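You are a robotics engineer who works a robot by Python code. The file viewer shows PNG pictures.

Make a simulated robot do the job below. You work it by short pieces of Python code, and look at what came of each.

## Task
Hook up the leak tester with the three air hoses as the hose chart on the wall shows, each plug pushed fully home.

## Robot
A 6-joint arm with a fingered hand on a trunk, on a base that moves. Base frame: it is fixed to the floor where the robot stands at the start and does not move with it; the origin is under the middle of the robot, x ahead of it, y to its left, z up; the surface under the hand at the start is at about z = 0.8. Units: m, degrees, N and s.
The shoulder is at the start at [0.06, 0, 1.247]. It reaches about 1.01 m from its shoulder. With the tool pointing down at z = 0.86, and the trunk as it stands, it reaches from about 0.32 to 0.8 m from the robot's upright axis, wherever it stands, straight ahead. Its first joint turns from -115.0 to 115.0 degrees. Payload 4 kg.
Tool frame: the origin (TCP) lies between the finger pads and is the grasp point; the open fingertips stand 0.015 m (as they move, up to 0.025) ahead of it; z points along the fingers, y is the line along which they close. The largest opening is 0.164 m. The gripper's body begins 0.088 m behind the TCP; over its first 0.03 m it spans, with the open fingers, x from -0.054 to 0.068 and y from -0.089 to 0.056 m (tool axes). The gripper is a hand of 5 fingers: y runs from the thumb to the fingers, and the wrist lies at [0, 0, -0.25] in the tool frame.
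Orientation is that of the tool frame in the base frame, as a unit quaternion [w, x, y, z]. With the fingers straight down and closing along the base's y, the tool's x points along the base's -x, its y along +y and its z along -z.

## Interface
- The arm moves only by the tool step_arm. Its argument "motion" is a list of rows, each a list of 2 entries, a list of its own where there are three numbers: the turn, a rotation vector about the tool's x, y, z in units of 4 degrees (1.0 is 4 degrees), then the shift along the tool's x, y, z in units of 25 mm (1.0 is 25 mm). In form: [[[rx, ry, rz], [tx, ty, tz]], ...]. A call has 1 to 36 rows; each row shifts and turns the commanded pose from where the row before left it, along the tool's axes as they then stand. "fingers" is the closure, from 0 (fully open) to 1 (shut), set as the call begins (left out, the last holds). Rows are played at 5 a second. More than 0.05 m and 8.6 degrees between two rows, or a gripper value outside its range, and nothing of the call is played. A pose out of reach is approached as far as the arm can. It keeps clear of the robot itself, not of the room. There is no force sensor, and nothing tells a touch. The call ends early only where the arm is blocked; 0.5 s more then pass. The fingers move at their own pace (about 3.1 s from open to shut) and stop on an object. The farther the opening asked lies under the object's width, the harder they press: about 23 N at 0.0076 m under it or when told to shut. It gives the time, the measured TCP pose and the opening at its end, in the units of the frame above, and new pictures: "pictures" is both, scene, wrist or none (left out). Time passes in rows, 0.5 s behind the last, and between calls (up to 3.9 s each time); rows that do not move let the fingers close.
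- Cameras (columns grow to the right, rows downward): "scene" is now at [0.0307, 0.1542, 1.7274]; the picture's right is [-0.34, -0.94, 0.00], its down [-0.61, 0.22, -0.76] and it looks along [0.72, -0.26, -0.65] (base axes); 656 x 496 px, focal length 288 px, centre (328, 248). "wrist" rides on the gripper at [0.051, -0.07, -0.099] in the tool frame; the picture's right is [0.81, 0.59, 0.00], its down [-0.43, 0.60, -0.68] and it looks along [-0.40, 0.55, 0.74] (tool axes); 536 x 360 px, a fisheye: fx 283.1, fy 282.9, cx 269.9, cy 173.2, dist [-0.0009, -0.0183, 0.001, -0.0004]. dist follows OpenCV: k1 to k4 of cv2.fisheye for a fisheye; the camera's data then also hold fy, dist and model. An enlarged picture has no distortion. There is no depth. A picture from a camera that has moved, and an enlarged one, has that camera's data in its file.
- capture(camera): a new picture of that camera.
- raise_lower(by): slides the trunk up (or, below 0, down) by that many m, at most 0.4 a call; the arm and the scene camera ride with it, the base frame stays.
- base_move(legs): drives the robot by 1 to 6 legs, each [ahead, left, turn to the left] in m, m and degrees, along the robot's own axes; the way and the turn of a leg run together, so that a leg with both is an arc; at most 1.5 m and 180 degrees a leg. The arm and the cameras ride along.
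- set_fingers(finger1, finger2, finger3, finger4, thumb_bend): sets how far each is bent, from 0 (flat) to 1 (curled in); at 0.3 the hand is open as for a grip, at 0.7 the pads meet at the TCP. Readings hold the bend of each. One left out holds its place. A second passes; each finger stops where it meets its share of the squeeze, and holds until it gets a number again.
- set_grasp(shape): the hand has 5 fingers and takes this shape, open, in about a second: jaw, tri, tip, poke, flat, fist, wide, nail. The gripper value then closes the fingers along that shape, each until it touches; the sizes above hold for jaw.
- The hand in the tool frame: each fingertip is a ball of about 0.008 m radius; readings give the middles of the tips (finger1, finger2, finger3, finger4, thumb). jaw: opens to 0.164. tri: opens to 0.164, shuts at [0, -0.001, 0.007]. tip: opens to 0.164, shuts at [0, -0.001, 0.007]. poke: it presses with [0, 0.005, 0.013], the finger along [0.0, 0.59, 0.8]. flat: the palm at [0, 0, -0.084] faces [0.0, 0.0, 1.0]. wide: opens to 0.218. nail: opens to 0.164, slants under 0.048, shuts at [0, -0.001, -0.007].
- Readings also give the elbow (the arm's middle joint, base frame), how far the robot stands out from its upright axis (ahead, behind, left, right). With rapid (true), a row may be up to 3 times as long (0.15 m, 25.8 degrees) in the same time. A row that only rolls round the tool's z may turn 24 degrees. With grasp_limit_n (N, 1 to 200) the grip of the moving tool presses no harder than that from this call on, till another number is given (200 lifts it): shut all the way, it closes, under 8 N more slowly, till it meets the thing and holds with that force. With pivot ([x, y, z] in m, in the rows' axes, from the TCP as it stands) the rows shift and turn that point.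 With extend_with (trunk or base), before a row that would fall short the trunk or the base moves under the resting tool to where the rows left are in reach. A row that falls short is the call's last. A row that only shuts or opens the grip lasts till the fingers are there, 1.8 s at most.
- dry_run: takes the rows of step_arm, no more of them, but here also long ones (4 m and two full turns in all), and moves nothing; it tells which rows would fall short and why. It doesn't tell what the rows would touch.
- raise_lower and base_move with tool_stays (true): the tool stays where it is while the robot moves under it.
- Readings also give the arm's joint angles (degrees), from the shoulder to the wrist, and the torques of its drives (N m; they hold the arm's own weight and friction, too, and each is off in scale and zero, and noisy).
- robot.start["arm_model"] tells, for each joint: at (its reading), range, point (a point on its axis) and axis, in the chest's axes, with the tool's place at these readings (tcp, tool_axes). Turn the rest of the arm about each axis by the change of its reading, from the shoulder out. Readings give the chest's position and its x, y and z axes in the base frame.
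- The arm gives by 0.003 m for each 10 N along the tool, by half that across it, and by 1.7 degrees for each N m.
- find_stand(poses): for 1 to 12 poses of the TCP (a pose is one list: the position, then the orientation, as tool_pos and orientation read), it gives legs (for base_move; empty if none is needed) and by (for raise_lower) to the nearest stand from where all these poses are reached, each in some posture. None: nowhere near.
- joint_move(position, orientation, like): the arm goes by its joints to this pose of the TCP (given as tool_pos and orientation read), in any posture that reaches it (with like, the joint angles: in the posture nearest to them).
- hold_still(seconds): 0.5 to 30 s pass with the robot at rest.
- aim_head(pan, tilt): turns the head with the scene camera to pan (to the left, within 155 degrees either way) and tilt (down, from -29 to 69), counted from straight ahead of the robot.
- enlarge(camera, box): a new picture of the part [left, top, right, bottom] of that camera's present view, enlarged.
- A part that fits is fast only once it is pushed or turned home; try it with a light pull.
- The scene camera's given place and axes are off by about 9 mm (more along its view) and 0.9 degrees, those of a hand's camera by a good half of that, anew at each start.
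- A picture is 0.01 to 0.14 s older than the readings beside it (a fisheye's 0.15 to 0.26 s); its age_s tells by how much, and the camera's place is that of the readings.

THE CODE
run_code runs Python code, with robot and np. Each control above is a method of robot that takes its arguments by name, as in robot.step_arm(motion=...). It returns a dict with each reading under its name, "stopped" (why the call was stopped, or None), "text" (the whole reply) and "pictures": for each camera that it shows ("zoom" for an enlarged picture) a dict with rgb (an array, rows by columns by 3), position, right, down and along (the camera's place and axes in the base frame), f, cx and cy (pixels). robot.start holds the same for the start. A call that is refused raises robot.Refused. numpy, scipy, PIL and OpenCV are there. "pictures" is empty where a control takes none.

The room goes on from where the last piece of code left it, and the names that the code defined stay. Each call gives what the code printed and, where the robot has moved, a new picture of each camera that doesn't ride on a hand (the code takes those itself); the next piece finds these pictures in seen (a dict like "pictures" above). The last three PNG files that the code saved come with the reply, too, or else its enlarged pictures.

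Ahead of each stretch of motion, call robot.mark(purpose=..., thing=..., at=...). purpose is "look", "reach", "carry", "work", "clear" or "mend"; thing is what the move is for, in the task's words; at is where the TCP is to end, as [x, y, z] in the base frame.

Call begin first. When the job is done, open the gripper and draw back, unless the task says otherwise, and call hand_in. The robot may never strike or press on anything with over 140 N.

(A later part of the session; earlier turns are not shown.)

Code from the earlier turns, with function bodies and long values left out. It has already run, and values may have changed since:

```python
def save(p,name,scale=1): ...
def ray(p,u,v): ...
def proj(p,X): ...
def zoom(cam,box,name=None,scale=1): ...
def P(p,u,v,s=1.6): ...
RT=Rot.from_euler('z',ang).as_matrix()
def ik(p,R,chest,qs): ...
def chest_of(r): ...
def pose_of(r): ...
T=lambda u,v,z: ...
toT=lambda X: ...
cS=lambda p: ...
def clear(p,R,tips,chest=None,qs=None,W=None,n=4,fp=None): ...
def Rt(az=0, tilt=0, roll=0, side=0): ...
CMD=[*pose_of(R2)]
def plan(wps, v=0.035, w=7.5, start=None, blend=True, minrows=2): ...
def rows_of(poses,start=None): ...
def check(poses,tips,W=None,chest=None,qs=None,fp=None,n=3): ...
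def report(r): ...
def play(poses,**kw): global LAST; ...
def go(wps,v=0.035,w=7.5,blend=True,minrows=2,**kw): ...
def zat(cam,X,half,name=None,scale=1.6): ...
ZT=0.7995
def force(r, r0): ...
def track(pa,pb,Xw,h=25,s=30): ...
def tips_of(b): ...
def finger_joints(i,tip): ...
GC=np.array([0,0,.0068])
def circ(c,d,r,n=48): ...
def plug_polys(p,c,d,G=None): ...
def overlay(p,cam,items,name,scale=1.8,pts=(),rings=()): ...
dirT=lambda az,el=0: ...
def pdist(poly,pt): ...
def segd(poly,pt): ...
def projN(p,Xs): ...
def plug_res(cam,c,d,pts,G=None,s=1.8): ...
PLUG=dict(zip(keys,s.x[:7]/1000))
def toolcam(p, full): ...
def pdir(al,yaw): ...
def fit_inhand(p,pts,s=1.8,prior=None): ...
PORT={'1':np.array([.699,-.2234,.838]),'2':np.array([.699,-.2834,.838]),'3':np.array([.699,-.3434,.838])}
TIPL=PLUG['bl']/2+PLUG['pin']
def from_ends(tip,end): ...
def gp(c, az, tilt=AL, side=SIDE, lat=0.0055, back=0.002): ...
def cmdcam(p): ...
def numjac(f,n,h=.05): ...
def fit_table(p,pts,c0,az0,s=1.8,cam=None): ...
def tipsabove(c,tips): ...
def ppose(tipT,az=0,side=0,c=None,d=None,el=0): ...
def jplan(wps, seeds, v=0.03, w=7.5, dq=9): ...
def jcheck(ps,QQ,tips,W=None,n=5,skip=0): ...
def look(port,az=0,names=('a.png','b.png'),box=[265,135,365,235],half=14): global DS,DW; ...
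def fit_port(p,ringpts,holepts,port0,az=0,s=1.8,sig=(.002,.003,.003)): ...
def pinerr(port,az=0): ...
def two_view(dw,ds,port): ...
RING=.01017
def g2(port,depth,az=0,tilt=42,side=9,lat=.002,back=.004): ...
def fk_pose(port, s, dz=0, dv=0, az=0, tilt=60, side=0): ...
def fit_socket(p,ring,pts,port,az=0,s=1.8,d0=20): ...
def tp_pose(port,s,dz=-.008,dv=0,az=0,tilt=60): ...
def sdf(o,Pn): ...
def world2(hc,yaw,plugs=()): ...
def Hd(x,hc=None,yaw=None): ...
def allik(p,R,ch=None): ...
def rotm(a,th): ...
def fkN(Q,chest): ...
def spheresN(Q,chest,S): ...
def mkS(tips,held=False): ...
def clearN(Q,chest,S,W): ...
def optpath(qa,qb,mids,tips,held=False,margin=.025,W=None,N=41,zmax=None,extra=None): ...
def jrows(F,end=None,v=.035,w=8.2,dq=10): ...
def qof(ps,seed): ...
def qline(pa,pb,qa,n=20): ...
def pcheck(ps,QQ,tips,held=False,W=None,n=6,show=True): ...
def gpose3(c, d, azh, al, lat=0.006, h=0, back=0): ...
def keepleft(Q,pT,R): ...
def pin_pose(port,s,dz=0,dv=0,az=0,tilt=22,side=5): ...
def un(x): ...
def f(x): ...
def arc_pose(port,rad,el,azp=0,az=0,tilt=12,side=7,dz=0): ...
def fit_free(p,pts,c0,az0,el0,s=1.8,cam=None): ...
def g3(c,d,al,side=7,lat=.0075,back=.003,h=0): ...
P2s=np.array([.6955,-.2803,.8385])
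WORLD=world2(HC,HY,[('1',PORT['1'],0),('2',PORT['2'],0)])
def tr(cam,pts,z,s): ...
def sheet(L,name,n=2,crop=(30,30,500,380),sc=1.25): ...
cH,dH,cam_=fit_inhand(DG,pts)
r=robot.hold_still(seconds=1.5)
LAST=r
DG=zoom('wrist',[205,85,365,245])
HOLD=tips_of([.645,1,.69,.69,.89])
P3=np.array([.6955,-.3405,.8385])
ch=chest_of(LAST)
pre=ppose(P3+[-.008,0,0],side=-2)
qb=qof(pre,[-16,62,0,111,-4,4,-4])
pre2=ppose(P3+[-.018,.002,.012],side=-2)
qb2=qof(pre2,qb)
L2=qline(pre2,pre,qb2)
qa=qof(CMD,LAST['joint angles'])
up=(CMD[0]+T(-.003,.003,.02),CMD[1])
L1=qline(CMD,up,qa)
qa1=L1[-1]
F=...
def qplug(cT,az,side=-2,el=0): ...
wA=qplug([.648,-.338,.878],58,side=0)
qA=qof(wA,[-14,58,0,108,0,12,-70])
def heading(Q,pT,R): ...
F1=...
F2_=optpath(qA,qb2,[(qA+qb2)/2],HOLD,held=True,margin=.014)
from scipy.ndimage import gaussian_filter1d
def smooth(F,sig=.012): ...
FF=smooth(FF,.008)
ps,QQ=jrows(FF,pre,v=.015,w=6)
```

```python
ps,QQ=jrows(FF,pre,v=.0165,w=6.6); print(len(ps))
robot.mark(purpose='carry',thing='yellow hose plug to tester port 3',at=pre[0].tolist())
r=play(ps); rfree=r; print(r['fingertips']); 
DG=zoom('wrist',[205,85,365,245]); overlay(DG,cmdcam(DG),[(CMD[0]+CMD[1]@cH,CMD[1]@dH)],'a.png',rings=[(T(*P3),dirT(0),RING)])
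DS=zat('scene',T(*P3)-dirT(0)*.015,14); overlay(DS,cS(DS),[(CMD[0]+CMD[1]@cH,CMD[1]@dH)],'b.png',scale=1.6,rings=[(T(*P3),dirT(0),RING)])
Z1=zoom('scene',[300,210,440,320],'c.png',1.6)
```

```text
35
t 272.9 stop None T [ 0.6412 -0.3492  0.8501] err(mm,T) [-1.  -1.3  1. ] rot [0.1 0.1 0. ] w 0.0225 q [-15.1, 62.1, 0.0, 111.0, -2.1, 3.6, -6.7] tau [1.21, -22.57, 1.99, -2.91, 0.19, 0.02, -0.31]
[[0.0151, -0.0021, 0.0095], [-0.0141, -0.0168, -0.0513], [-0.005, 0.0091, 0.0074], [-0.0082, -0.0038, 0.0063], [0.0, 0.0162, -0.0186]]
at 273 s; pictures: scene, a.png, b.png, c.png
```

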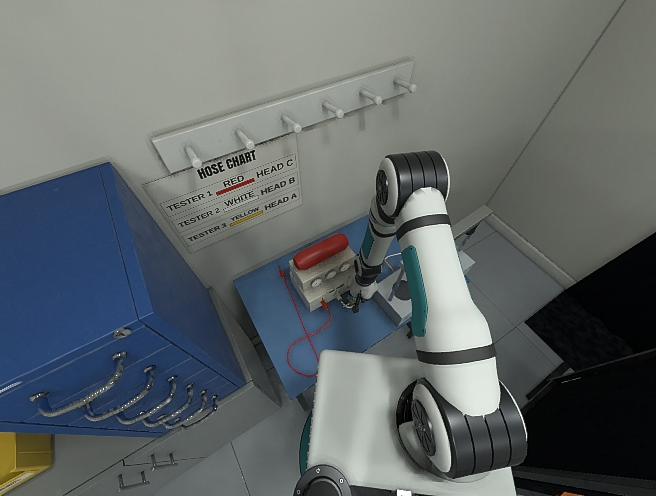

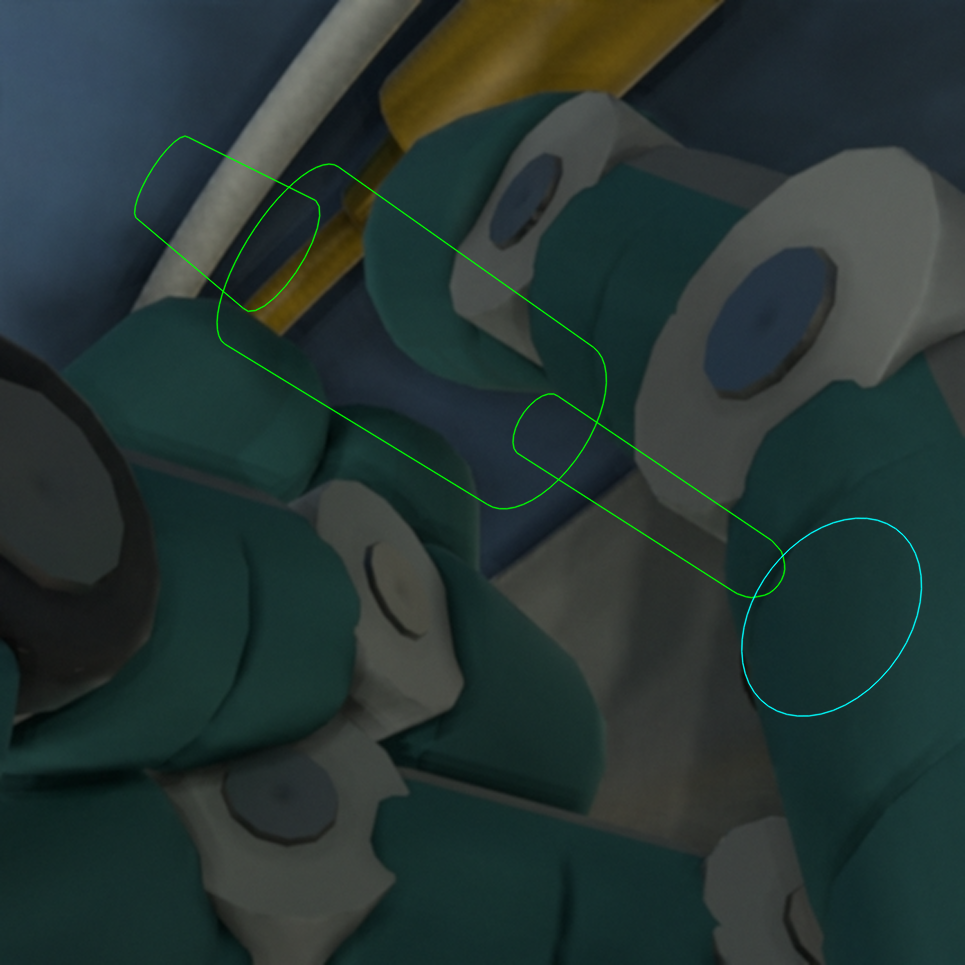

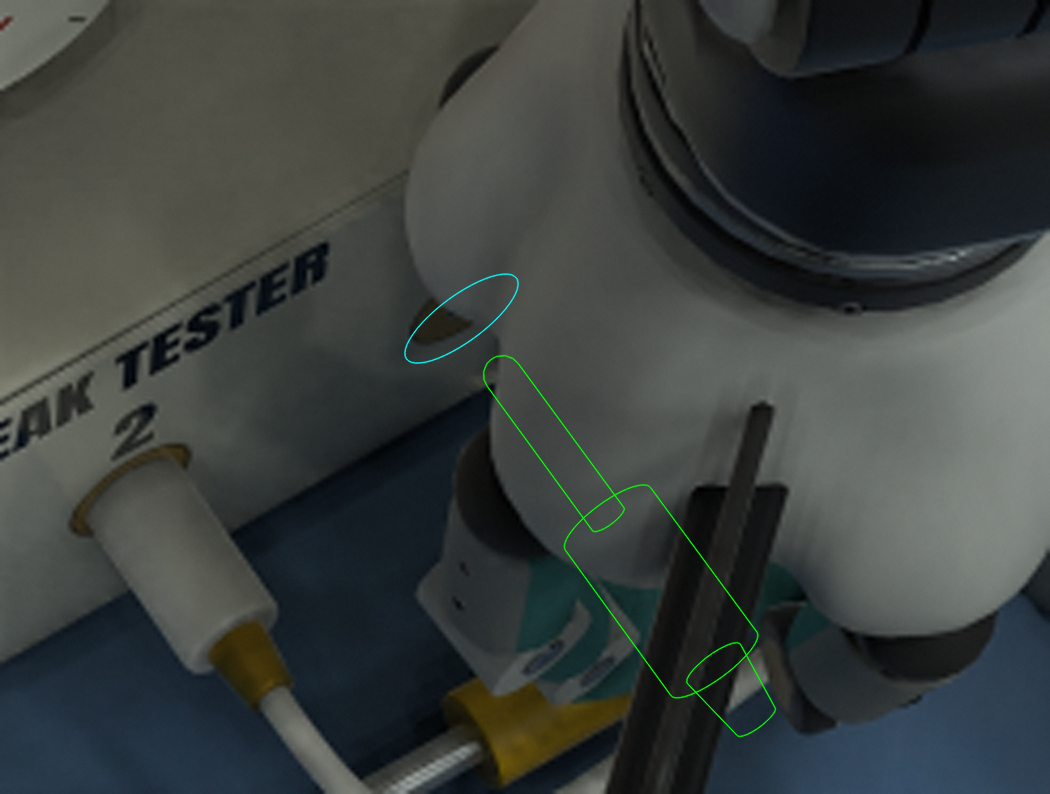

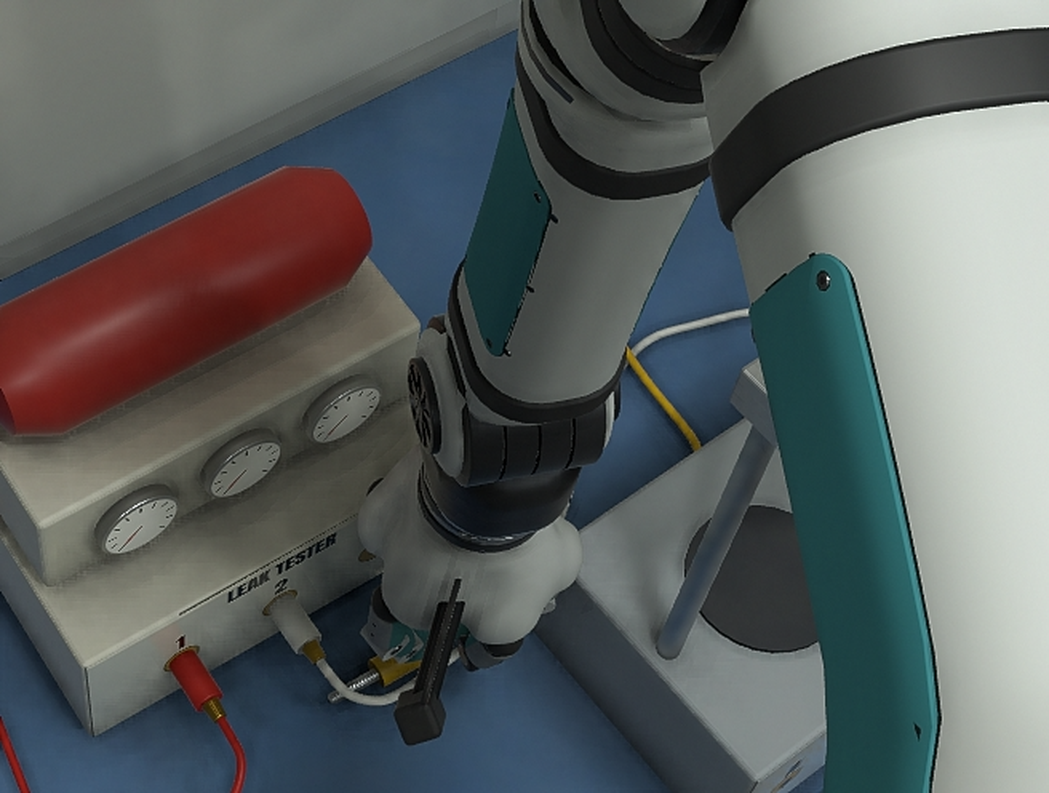

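```python
W1=robot.capture(camera='wrist')['pictures']['wrist']; save(W1,'w.png',1.8)
DG=zoom('wrist',[150,0,400,130],'a.png',1.8)
DS=zoom('scene',[328,282,372,315],'b.png',1.6)
```

```text
at 273 s; pictures: w.png, a.png, b.png
```

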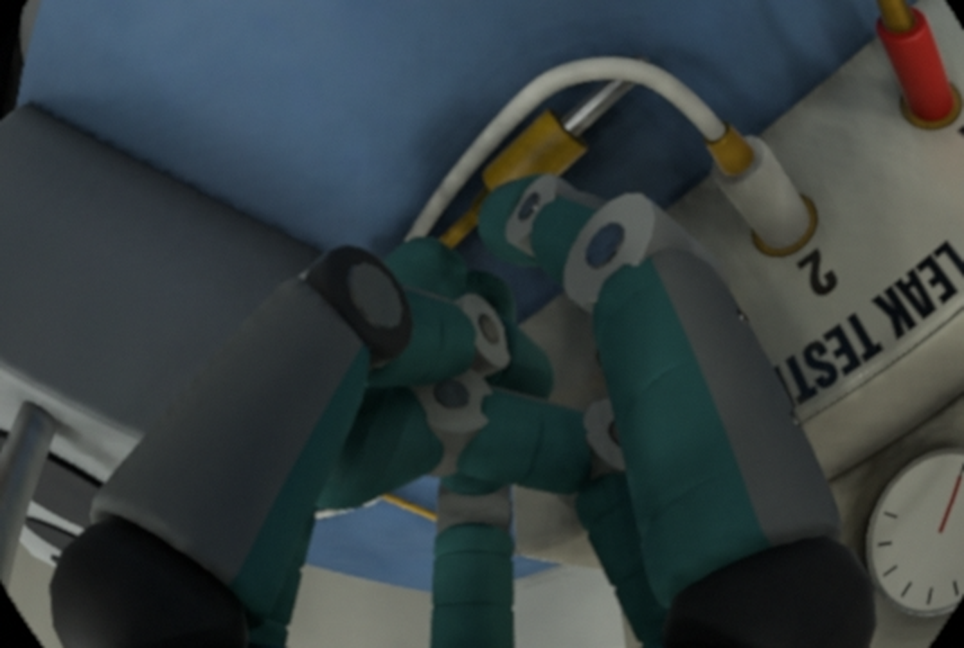

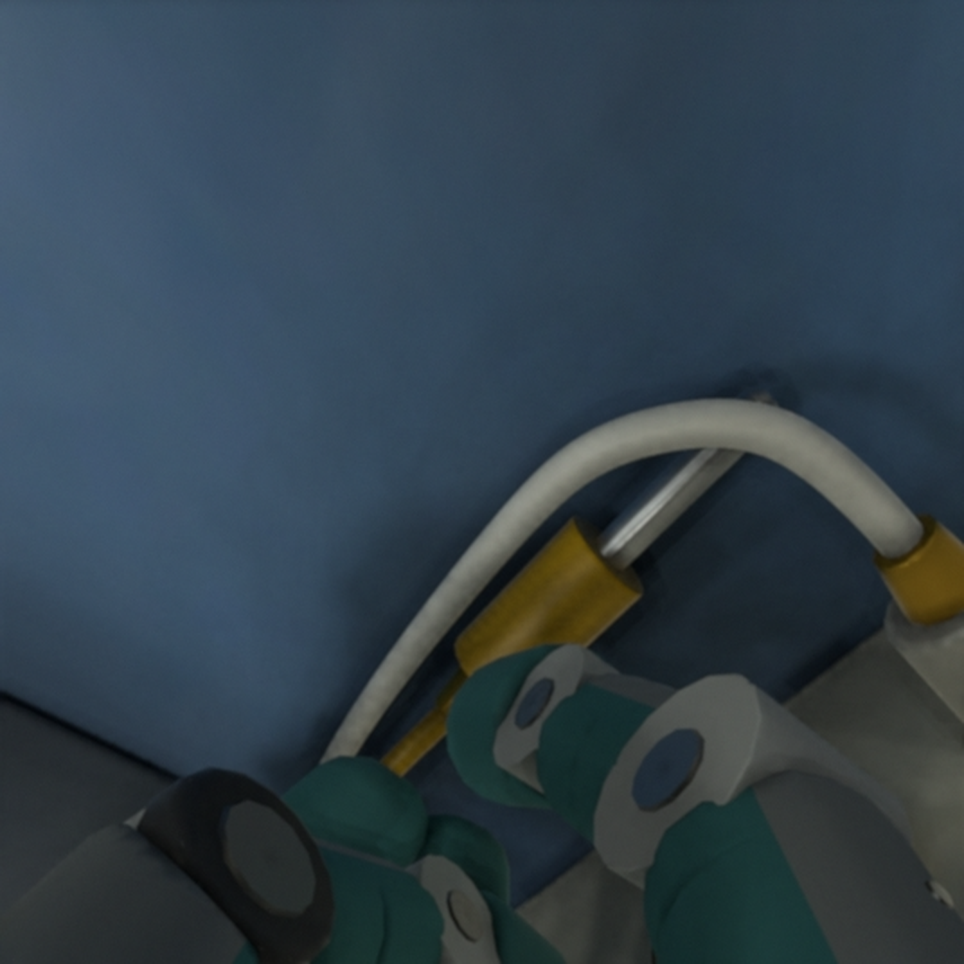

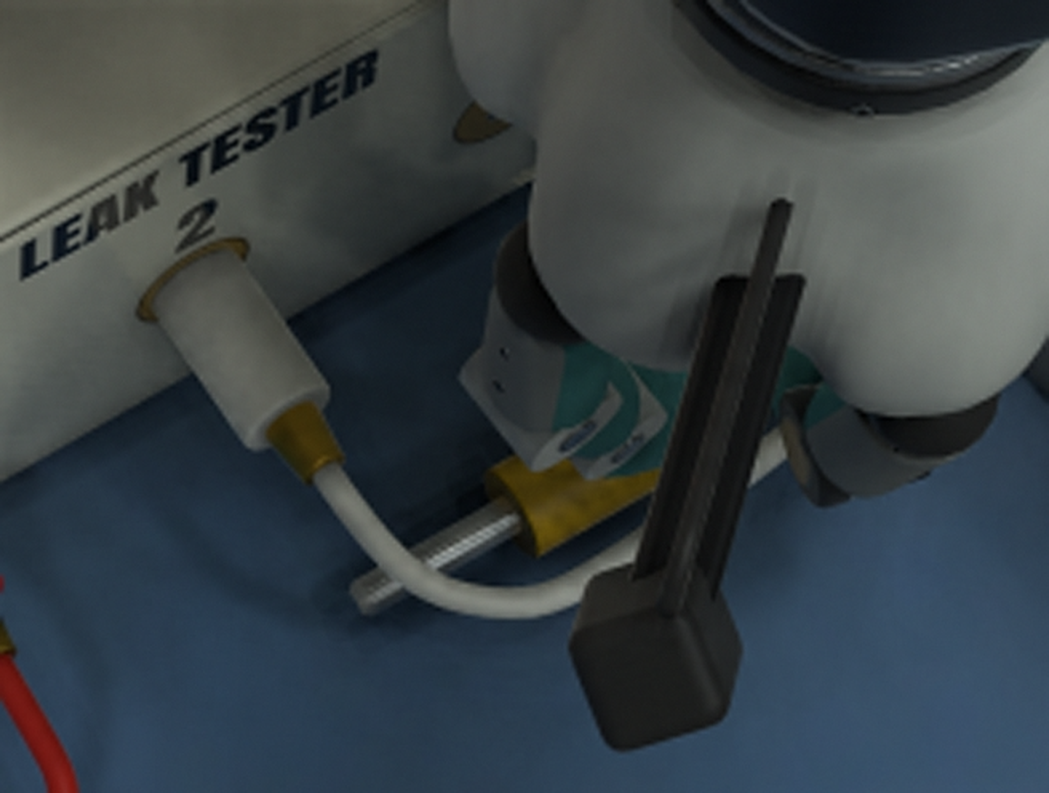

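```python
cw=cmdcam(DG); cs_=cS(DS)
pts=dict(bar=[(577,518),(520,572),(460,635),(455,655),(642,593),(620,618),(592,643),(625,565),(595,535)],pin=[(600,540),(650,495),(700,452),(628,566),(690,505),(745,457),(762,393),(775,400)])
c_,d_=fit_free(DG,pts,T(.645,-.32,ZT+.0078),92,0,cam=cw); print(toT(c_).round(4))
cY2,aY2=fit_table(DG,pts,[.645,-.32],92)
overlay(DG,cw,[(T(*cY2,ZT+PLUG['br']),dirT(aY2))],'a.png')
# white hose by two views
ws=[(325,478),(365,535),(420,582),(480,602),(540,602),(600,572),(635,545),(770,455)]
ww=np.array([(905,537),(860,480),(800,437),(740,422),(680,425),(600,452),(530,510),(460,590),(400,672),(345,750)],float)
wwf=np.array([np.interp(np.linspace(0,len(ww)-1,200),np.arange(len(ww)),ww[:,k]) for k in(0,1)]).T
off=T(*PORT['2'])-T(*P2s)
for x,y in ws:
    o,dd=ray(*P(cs_,x,y)); best=None
    for z in np.arange(.800,.85,.0005):
        Xp=o+dd*(z-o[2])/dd[2]; u=(proj(cw,Xp-off)+.5)*1.8-.5; e=np.linalg.norm(wwf-u,axis=1).min()
        if best is None or e<best[0]: best=(e,toT(Xp))
    print(round(best[0],1),best[1].round(3))
```

```text
du,dv,dz,az,el [ 3.1 -5.9  0.4 85.8 -4.8] sd [0.6 0.4 1.2 1.7 3.4] maxres 2.8
[ 0.6481 -0.3259  0.8077]
table fit [ 648.3 -326.2   88. ] maxres 3.1
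0.9 [ 0.661 -0.285  0.831]
1.0 [ 0.652 -0.286  0.827]
0.2 [ 0.647 -0.295  0.806]
18.4 [ 0.641 -0.303  0.8  ]
32.2 [ 0.628 -0.302  0.829]
20.8 [ 0.621 -0.307  0.849]
11.8 [ 0.621 -0.314  0.849]
19.1 [ 0.623 -0.34   0.849]
at 273 s; pictures: a.png
```

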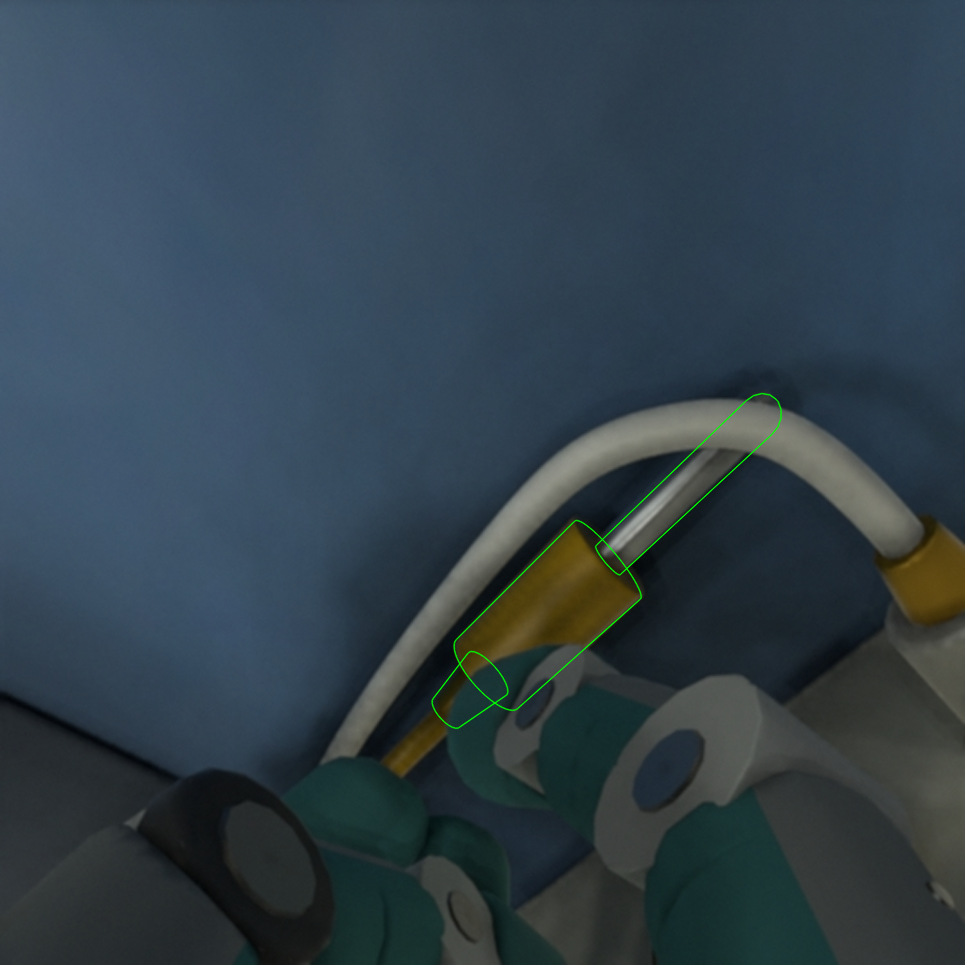

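```python
CL=tips_of([.70,1,.70,.70,.89]); ch=chest_of(LAST)
Wm=dict(WORLD); Wm['Y2']=('cap',np.array([*cY2,ZT+.0078])+toT(dirT(aY2))*.008,np.array([*cY2,ZT+.0078])-toT(dirT(aY2))*.008,.00775)
for tilt in(8,14):
  for u in(.674,.64,.60):
    R=Rt(az=0,tilt=tilt,side=-2,roll=108); p=T(u,-.350,ZT+.0102)-R@GC
    q,e,c=clear(p,R,CL,ch,LAST['joint angles'],W=Wm,n=7); print(tilt,u,q.round(0),c)
```

```text
8 0.674 [-16.  68.   0. 105. -33.  -2.  29.] [('f2/tlow', -10), ('f3/tlow', -1), ('f4/table', 2), ('f1/table', 2), ('f3/table', 3), ('f5/tlow', 7), ('f1/Y2', 10)]
8 0.64 [-14.  67.   0. 111. -13.  -6.   7.] [('f1/Y2', -5), ('f4/table', 2), ('f1/table', 2), ('f3/table', 3), ('f3/Y2', 7), ('f4/Y2', 10), ('f4/head', 11)]
8 0.6 [-12.  67.   0. 116.  -9. -11.   1.] [('f4/table', 2), ('f1/table', 2), ('f3/table', 3), ('f3/head', 11), ('f4/head', 13), ('palm/postL', 15), ('f4/postL', 17)]
14 0.674 [-15.  68.   0. 109. -19. -11.  14.] [('f2/tlow', -2), ('f4/table', 1), ('f1/table', 2), ('f3/table', 4), ('f3/tlow', 4), ('f4/head', 9), ('f1/Y2', 9)]
14 0.64 [-12.  68.   0. 114. -16. -15.   8.] [('f1/Y2', -5), ('f4/table', 1), ('f1/table', 2), ('f3/table', 4), ('f3/Y2', 7), ('f4/Y2', 10), ('f4/head', 11)]
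14 0.6 [-10.  68.   0. 119. -14. -20.   4.] [('f4/table', 1), ('f1/table', 2), ('f3/table', 4), ('palm/postL', 9), ('f3/head', 12), ('f4/head', 13), ('palm/head', 17)]
at 273 s; pictures: none, as the robot has not moved
```

```python
def cl_pose(u,v,z,tilt,az=0,side=-2):
    R=Rt(az=az,tilt=tilt,side=side,roll=108); return (T(u,v,z)-R@GC,R)
a0=cl_pose(.669,-.350,ZT+.032,20); a1=cl_pose(.670,-.350,ZT+.0118,20); a2=cl_pose(.645,-.350,ZT+.0108,14); a3=cl_pose(.598,-.349,ZT+.0102,8)
ps1=plan([a0,a1],v=.010,w=5); check(ps1,CL,W=Wm,n=6)
ps2=plan([a2,a3],v=.009,w=4,start=a1); check(ps2,CL,n=6)
robot.mark(purpose='mend',thing='yellow hose plug that slipped',at=a3[0].tolist())
r=robot.set_fingers(finger1=.70); LAST=r
r=play(ps1+ps2)
W1=robot.capture(camera='wrist')['pictures']['wrist']; save(W1,'w.png',1.8)
DS=zoom('scene',[315,270,395,330],'b.png',1.6)
```

```text
8 rows, ikerr 0.0 qend [ -13.   69.    0.  112.  161.   21. -169.] qmin [ -15.   62.    0.  111.    7.    2. -169.] qmax [-13.  69.   0. 115. 161.  21. -15.] [('f4/table', (2, 7)), ('f1/table', (3, 7)), ('f1/Y2', (6, 7)), ('f3/table', (6, 7)), ('f4/head', (9, 6)), ('f2/tlow', (11, 5))]
10 rows, ikerr 0.0 qend [-12.  67.   0. 116.  -9. -11.   1.] qmin [-13.  67.   0. 112. -18. -21.   1.] qmax [-12.  69.   0. 116.  -9. -11.  11.] [('f4/table', (2, 0)), ('f1/table', (2, 3)), ('f3/table', (3, 6)), ('f4/head', (9, 0)), ('f3/head', (11, 6)), ('f2/tlow', (13, 0))]
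t 274.9 stop None T [ 0.644  -0.3489  0.8482] err(mm,T) [46.9 -0.1 31.8] rot [-0.1  3.9  3.7] w 0.019 q [-15.1, 62.3, 0.0, 111.4, 4.0, 1.7, -12.3] tau [1.69, -22.52, 2.03, -2.98, 0.1, 0.17, -0.25]
at 275 s; pictures: scene, w.png, b.png
```

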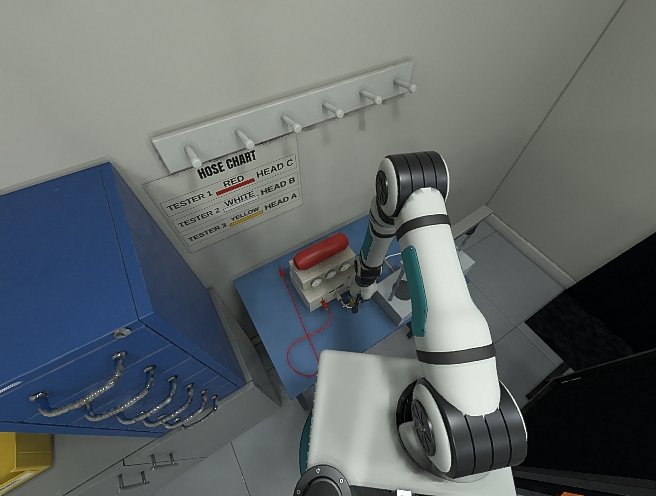

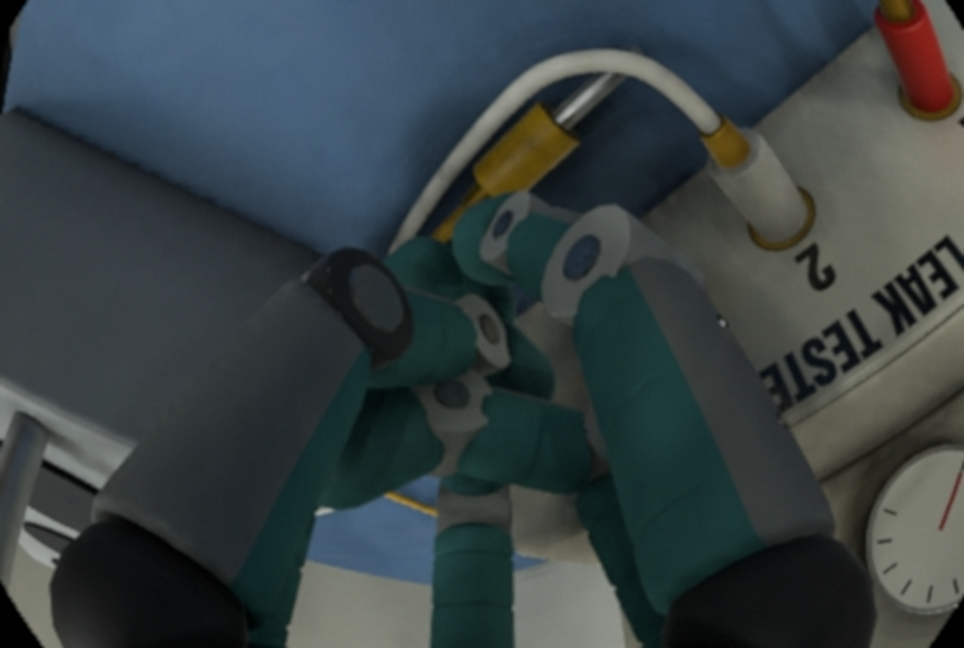

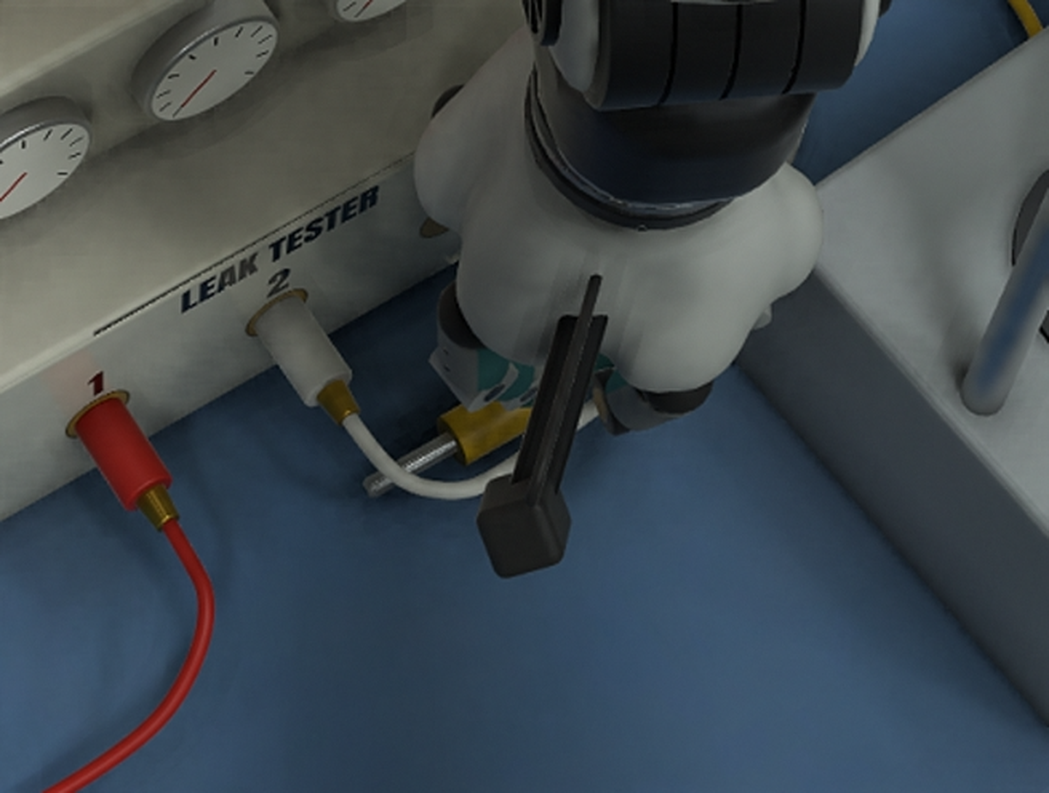

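```python
import inspect
CMD[:]=pose_of(LAST)
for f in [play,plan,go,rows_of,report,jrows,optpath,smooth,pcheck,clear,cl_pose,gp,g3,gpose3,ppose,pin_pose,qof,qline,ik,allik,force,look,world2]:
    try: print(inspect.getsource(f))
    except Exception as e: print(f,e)
print(LAST['text'])
```

```text
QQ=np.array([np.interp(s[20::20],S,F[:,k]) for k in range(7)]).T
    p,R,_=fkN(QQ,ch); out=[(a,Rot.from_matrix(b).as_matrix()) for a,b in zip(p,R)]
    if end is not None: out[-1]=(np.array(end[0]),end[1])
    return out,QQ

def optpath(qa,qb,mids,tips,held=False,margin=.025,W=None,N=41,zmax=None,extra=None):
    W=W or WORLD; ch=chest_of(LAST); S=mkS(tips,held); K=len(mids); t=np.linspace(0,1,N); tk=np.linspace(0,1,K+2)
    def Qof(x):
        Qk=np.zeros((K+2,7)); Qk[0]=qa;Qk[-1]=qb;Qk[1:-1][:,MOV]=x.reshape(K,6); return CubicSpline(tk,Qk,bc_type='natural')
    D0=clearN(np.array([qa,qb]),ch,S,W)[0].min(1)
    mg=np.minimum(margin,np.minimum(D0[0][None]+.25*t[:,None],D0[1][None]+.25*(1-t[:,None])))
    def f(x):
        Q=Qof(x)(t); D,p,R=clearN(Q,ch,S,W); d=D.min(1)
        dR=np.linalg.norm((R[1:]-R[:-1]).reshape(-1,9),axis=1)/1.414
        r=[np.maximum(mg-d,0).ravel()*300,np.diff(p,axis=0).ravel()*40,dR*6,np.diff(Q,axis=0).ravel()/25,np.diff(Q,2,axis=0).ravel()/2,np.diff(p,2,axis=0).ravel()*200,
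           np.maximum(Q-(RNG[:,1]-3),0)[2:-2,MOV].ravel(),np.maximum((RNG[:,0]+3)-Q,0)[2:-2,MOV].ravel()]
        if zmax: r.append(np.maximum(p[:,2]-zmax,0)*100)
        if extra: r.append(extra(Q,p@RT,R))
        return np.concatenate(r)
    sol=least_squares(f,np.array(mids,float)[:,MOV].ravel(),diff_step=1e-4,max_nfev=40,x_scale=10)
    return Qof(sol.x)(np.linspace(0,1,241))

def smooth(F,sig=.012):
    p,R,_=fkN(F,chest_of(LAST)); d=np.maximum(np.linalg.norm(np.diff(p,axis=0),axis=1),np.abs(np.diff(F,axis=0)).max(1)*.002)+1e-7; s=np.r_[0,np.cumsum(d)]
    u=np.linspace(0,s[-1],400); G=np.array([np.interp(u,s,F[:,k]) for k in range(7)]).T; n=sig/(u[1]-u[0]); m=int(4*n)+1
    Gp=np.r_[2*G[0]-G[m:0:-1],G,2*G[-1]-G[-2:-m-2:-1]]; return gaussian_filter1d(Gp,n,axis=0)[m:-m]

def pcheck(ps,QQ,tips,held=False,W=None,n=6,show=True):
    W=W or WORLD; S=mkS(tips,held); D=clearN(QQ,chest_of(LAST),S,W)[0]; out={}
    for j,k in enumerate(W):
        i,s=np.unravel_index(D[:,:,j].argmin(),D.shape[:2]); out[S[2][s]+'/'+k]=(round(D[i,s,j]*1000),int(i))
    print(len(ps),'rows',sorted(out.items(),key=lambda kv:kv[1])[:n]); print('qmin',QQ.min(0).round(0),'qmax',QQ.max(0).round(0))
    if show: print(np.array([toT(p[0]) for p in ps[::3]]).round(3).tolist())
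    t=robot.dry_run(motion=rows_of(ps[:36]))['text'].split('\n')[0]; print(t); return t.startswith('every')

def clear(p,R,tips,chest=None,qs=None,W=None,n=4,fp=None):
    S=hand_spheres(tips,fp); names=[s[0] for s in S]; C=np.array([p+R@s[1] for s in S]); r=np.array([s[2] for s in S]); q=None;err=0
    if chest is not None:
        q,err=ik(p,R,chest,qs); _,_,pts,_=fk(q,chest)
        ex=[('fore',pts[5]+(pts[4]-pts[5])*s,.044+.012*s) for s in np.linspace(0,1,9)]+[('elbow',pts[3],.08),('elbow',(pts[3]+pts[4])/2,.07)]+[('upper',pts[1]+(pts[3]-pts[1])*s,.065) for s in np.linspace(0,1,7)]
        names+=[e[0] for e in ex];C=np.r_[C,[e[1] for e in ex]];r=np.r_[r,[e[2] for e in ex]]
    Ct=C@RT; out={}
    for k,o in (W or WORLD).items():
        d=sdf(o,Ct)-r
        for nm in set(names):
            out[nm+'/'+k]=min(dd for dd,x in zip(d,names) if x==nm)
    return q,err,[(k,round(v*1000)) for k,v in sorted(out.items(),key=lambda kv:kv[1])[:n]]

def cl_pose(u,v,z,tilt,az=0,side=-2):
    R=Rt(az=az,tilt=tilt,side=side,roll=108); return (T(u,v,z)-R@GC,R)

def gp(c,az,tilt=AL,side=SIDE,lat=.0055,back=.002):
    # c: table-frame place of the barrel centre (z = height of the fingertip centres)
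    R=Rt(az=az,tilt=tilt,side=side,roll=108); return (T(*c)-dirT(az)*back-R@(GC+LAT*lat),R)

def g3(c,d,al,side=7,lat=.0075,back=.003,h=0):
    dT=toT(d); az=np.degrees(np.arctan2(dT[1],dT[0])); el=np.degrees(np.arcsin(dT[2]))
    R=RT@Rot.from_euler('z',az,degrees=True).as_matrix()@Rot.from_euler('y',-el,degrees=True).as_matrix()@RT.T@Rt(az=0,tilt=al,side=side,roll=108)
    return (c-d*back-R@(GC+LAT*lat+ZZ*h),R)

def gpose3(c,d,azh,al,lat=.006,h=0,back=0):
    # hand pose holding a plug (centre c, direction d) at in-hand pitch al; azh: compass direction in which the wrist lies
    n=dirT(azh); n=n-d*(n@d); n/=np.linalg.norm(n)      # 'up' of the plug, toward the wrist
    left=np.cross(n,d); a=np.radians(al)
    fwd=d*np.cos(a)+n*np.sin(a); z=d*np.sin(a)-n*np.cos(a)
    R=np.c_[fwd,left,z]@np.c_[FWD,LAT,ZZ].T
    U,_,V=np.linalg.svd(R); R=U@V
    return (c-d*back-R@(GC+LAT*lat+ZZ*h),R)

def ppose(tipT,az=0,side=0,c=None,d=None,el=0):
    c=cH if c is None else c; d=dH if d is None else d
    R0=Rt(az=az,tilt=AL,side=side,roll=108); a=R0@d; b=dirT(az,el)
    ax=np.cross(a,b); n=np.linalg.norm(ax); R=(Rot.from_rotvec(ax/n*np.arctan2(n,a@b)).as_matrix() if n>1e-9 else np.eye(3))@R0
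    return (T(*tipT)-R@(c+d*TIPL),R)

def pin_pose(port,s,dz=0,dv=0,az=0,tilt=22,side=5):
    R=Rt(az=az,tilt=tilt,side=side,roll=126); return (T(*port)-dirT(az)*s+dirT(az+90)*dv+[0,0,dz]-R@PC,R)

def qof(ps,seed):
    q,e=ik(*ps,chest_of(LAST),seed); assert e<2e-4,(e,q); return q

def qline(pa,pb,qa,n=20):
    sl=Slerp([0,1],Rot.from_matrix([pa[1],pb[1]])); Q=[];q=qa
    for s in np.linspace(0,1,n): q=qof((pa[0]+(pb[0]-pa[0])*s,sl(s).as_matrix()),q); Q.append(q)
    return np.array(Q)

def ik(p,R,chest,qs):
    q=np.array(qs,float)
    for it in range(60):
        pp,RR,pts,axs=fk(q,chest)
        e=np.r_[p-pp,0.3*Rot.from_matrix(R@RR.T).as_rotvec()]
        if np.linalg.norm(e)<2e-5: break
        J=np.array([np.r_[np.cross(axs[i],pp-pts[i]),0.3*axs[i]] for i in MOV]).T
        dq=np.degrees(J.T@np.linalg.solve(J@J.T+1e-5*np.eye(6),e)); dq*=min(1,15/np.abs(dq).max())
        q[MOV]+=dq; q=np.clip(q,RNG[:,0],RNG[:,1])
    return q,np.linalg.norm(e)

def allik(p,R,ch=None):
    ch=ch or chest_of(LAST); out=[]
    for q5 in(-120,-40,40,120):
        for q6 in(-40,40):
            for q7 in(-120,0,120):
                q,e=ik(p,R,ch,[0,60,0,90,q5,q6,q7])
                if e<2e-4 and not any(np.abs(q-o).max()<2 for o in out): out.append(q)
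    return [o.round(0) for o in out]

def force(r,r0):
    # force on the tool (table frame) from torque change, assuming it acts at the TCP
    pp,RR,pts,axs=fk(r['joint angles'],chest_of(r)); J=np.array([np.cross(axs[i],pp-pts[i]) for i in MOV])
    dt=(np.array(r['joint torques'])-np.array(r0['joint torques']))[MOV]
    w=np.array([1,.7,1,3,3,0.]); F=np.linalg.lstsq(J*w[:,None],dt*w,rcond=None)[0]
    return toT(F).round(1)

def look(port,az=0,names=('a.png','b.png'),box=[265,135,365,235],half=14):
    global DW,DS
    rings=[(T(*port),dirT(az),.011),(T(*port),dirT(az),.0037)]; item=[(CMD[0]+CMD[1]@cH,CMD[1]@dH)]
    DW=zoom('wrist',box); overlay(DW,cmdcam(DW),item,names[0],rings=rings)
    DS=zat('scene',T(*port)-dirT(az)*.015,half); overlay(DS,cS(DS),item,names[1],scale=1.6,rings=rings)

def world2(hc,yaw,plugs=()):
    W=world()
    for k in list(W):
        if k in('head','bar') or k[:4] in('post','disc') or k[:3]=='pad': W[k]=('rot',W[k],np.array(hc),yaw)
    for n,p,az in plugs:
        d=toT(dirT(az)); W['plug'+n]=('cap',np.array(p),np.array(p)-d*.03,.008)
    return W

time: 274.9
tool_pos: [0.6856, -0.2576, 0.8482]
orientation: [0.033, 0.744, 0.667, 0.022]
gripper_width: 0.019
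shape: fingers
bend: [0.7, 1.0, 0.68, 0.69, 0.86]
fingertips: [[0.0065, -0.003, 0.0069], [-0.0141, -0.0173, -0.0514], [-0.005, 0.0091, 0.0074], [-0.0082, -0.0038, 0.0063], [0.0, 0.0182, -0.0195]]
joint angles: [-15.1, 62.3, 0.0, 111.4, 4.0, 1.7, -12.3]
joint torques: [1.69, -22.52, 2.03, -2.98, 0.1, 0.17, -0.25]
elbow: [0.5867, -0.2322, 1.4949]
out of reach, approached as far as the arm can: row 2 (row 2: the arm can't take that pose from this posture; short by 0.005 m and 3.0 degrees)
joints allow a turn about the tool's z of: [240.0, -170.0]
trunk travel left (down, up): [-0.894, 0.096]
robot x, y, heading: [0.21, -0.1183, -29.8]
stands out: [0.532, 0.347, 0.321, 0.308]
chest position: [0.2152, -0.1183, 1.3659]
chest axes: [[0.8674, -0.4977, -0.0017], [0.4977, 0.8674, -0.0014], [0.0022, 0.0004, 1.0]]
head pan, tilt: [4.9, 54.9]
at 275 s; pictures: none, as the robot has not moved
```

```python
w=robot.capture(camera='wrist')['pictures']['wrist']; s=robot.capture(camera='scene')['pictures']['scene']
from PIL import Image
Image.fromarray(w['rgb']).resize((1072,720),Image.LANCZOS).save('w.png')
Image.fromarray(s['rgb']).resize((1312,992),Image.LANCZOS).save('s.png')
```

```text
at 275 s; pictures: w.png, s.png
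```

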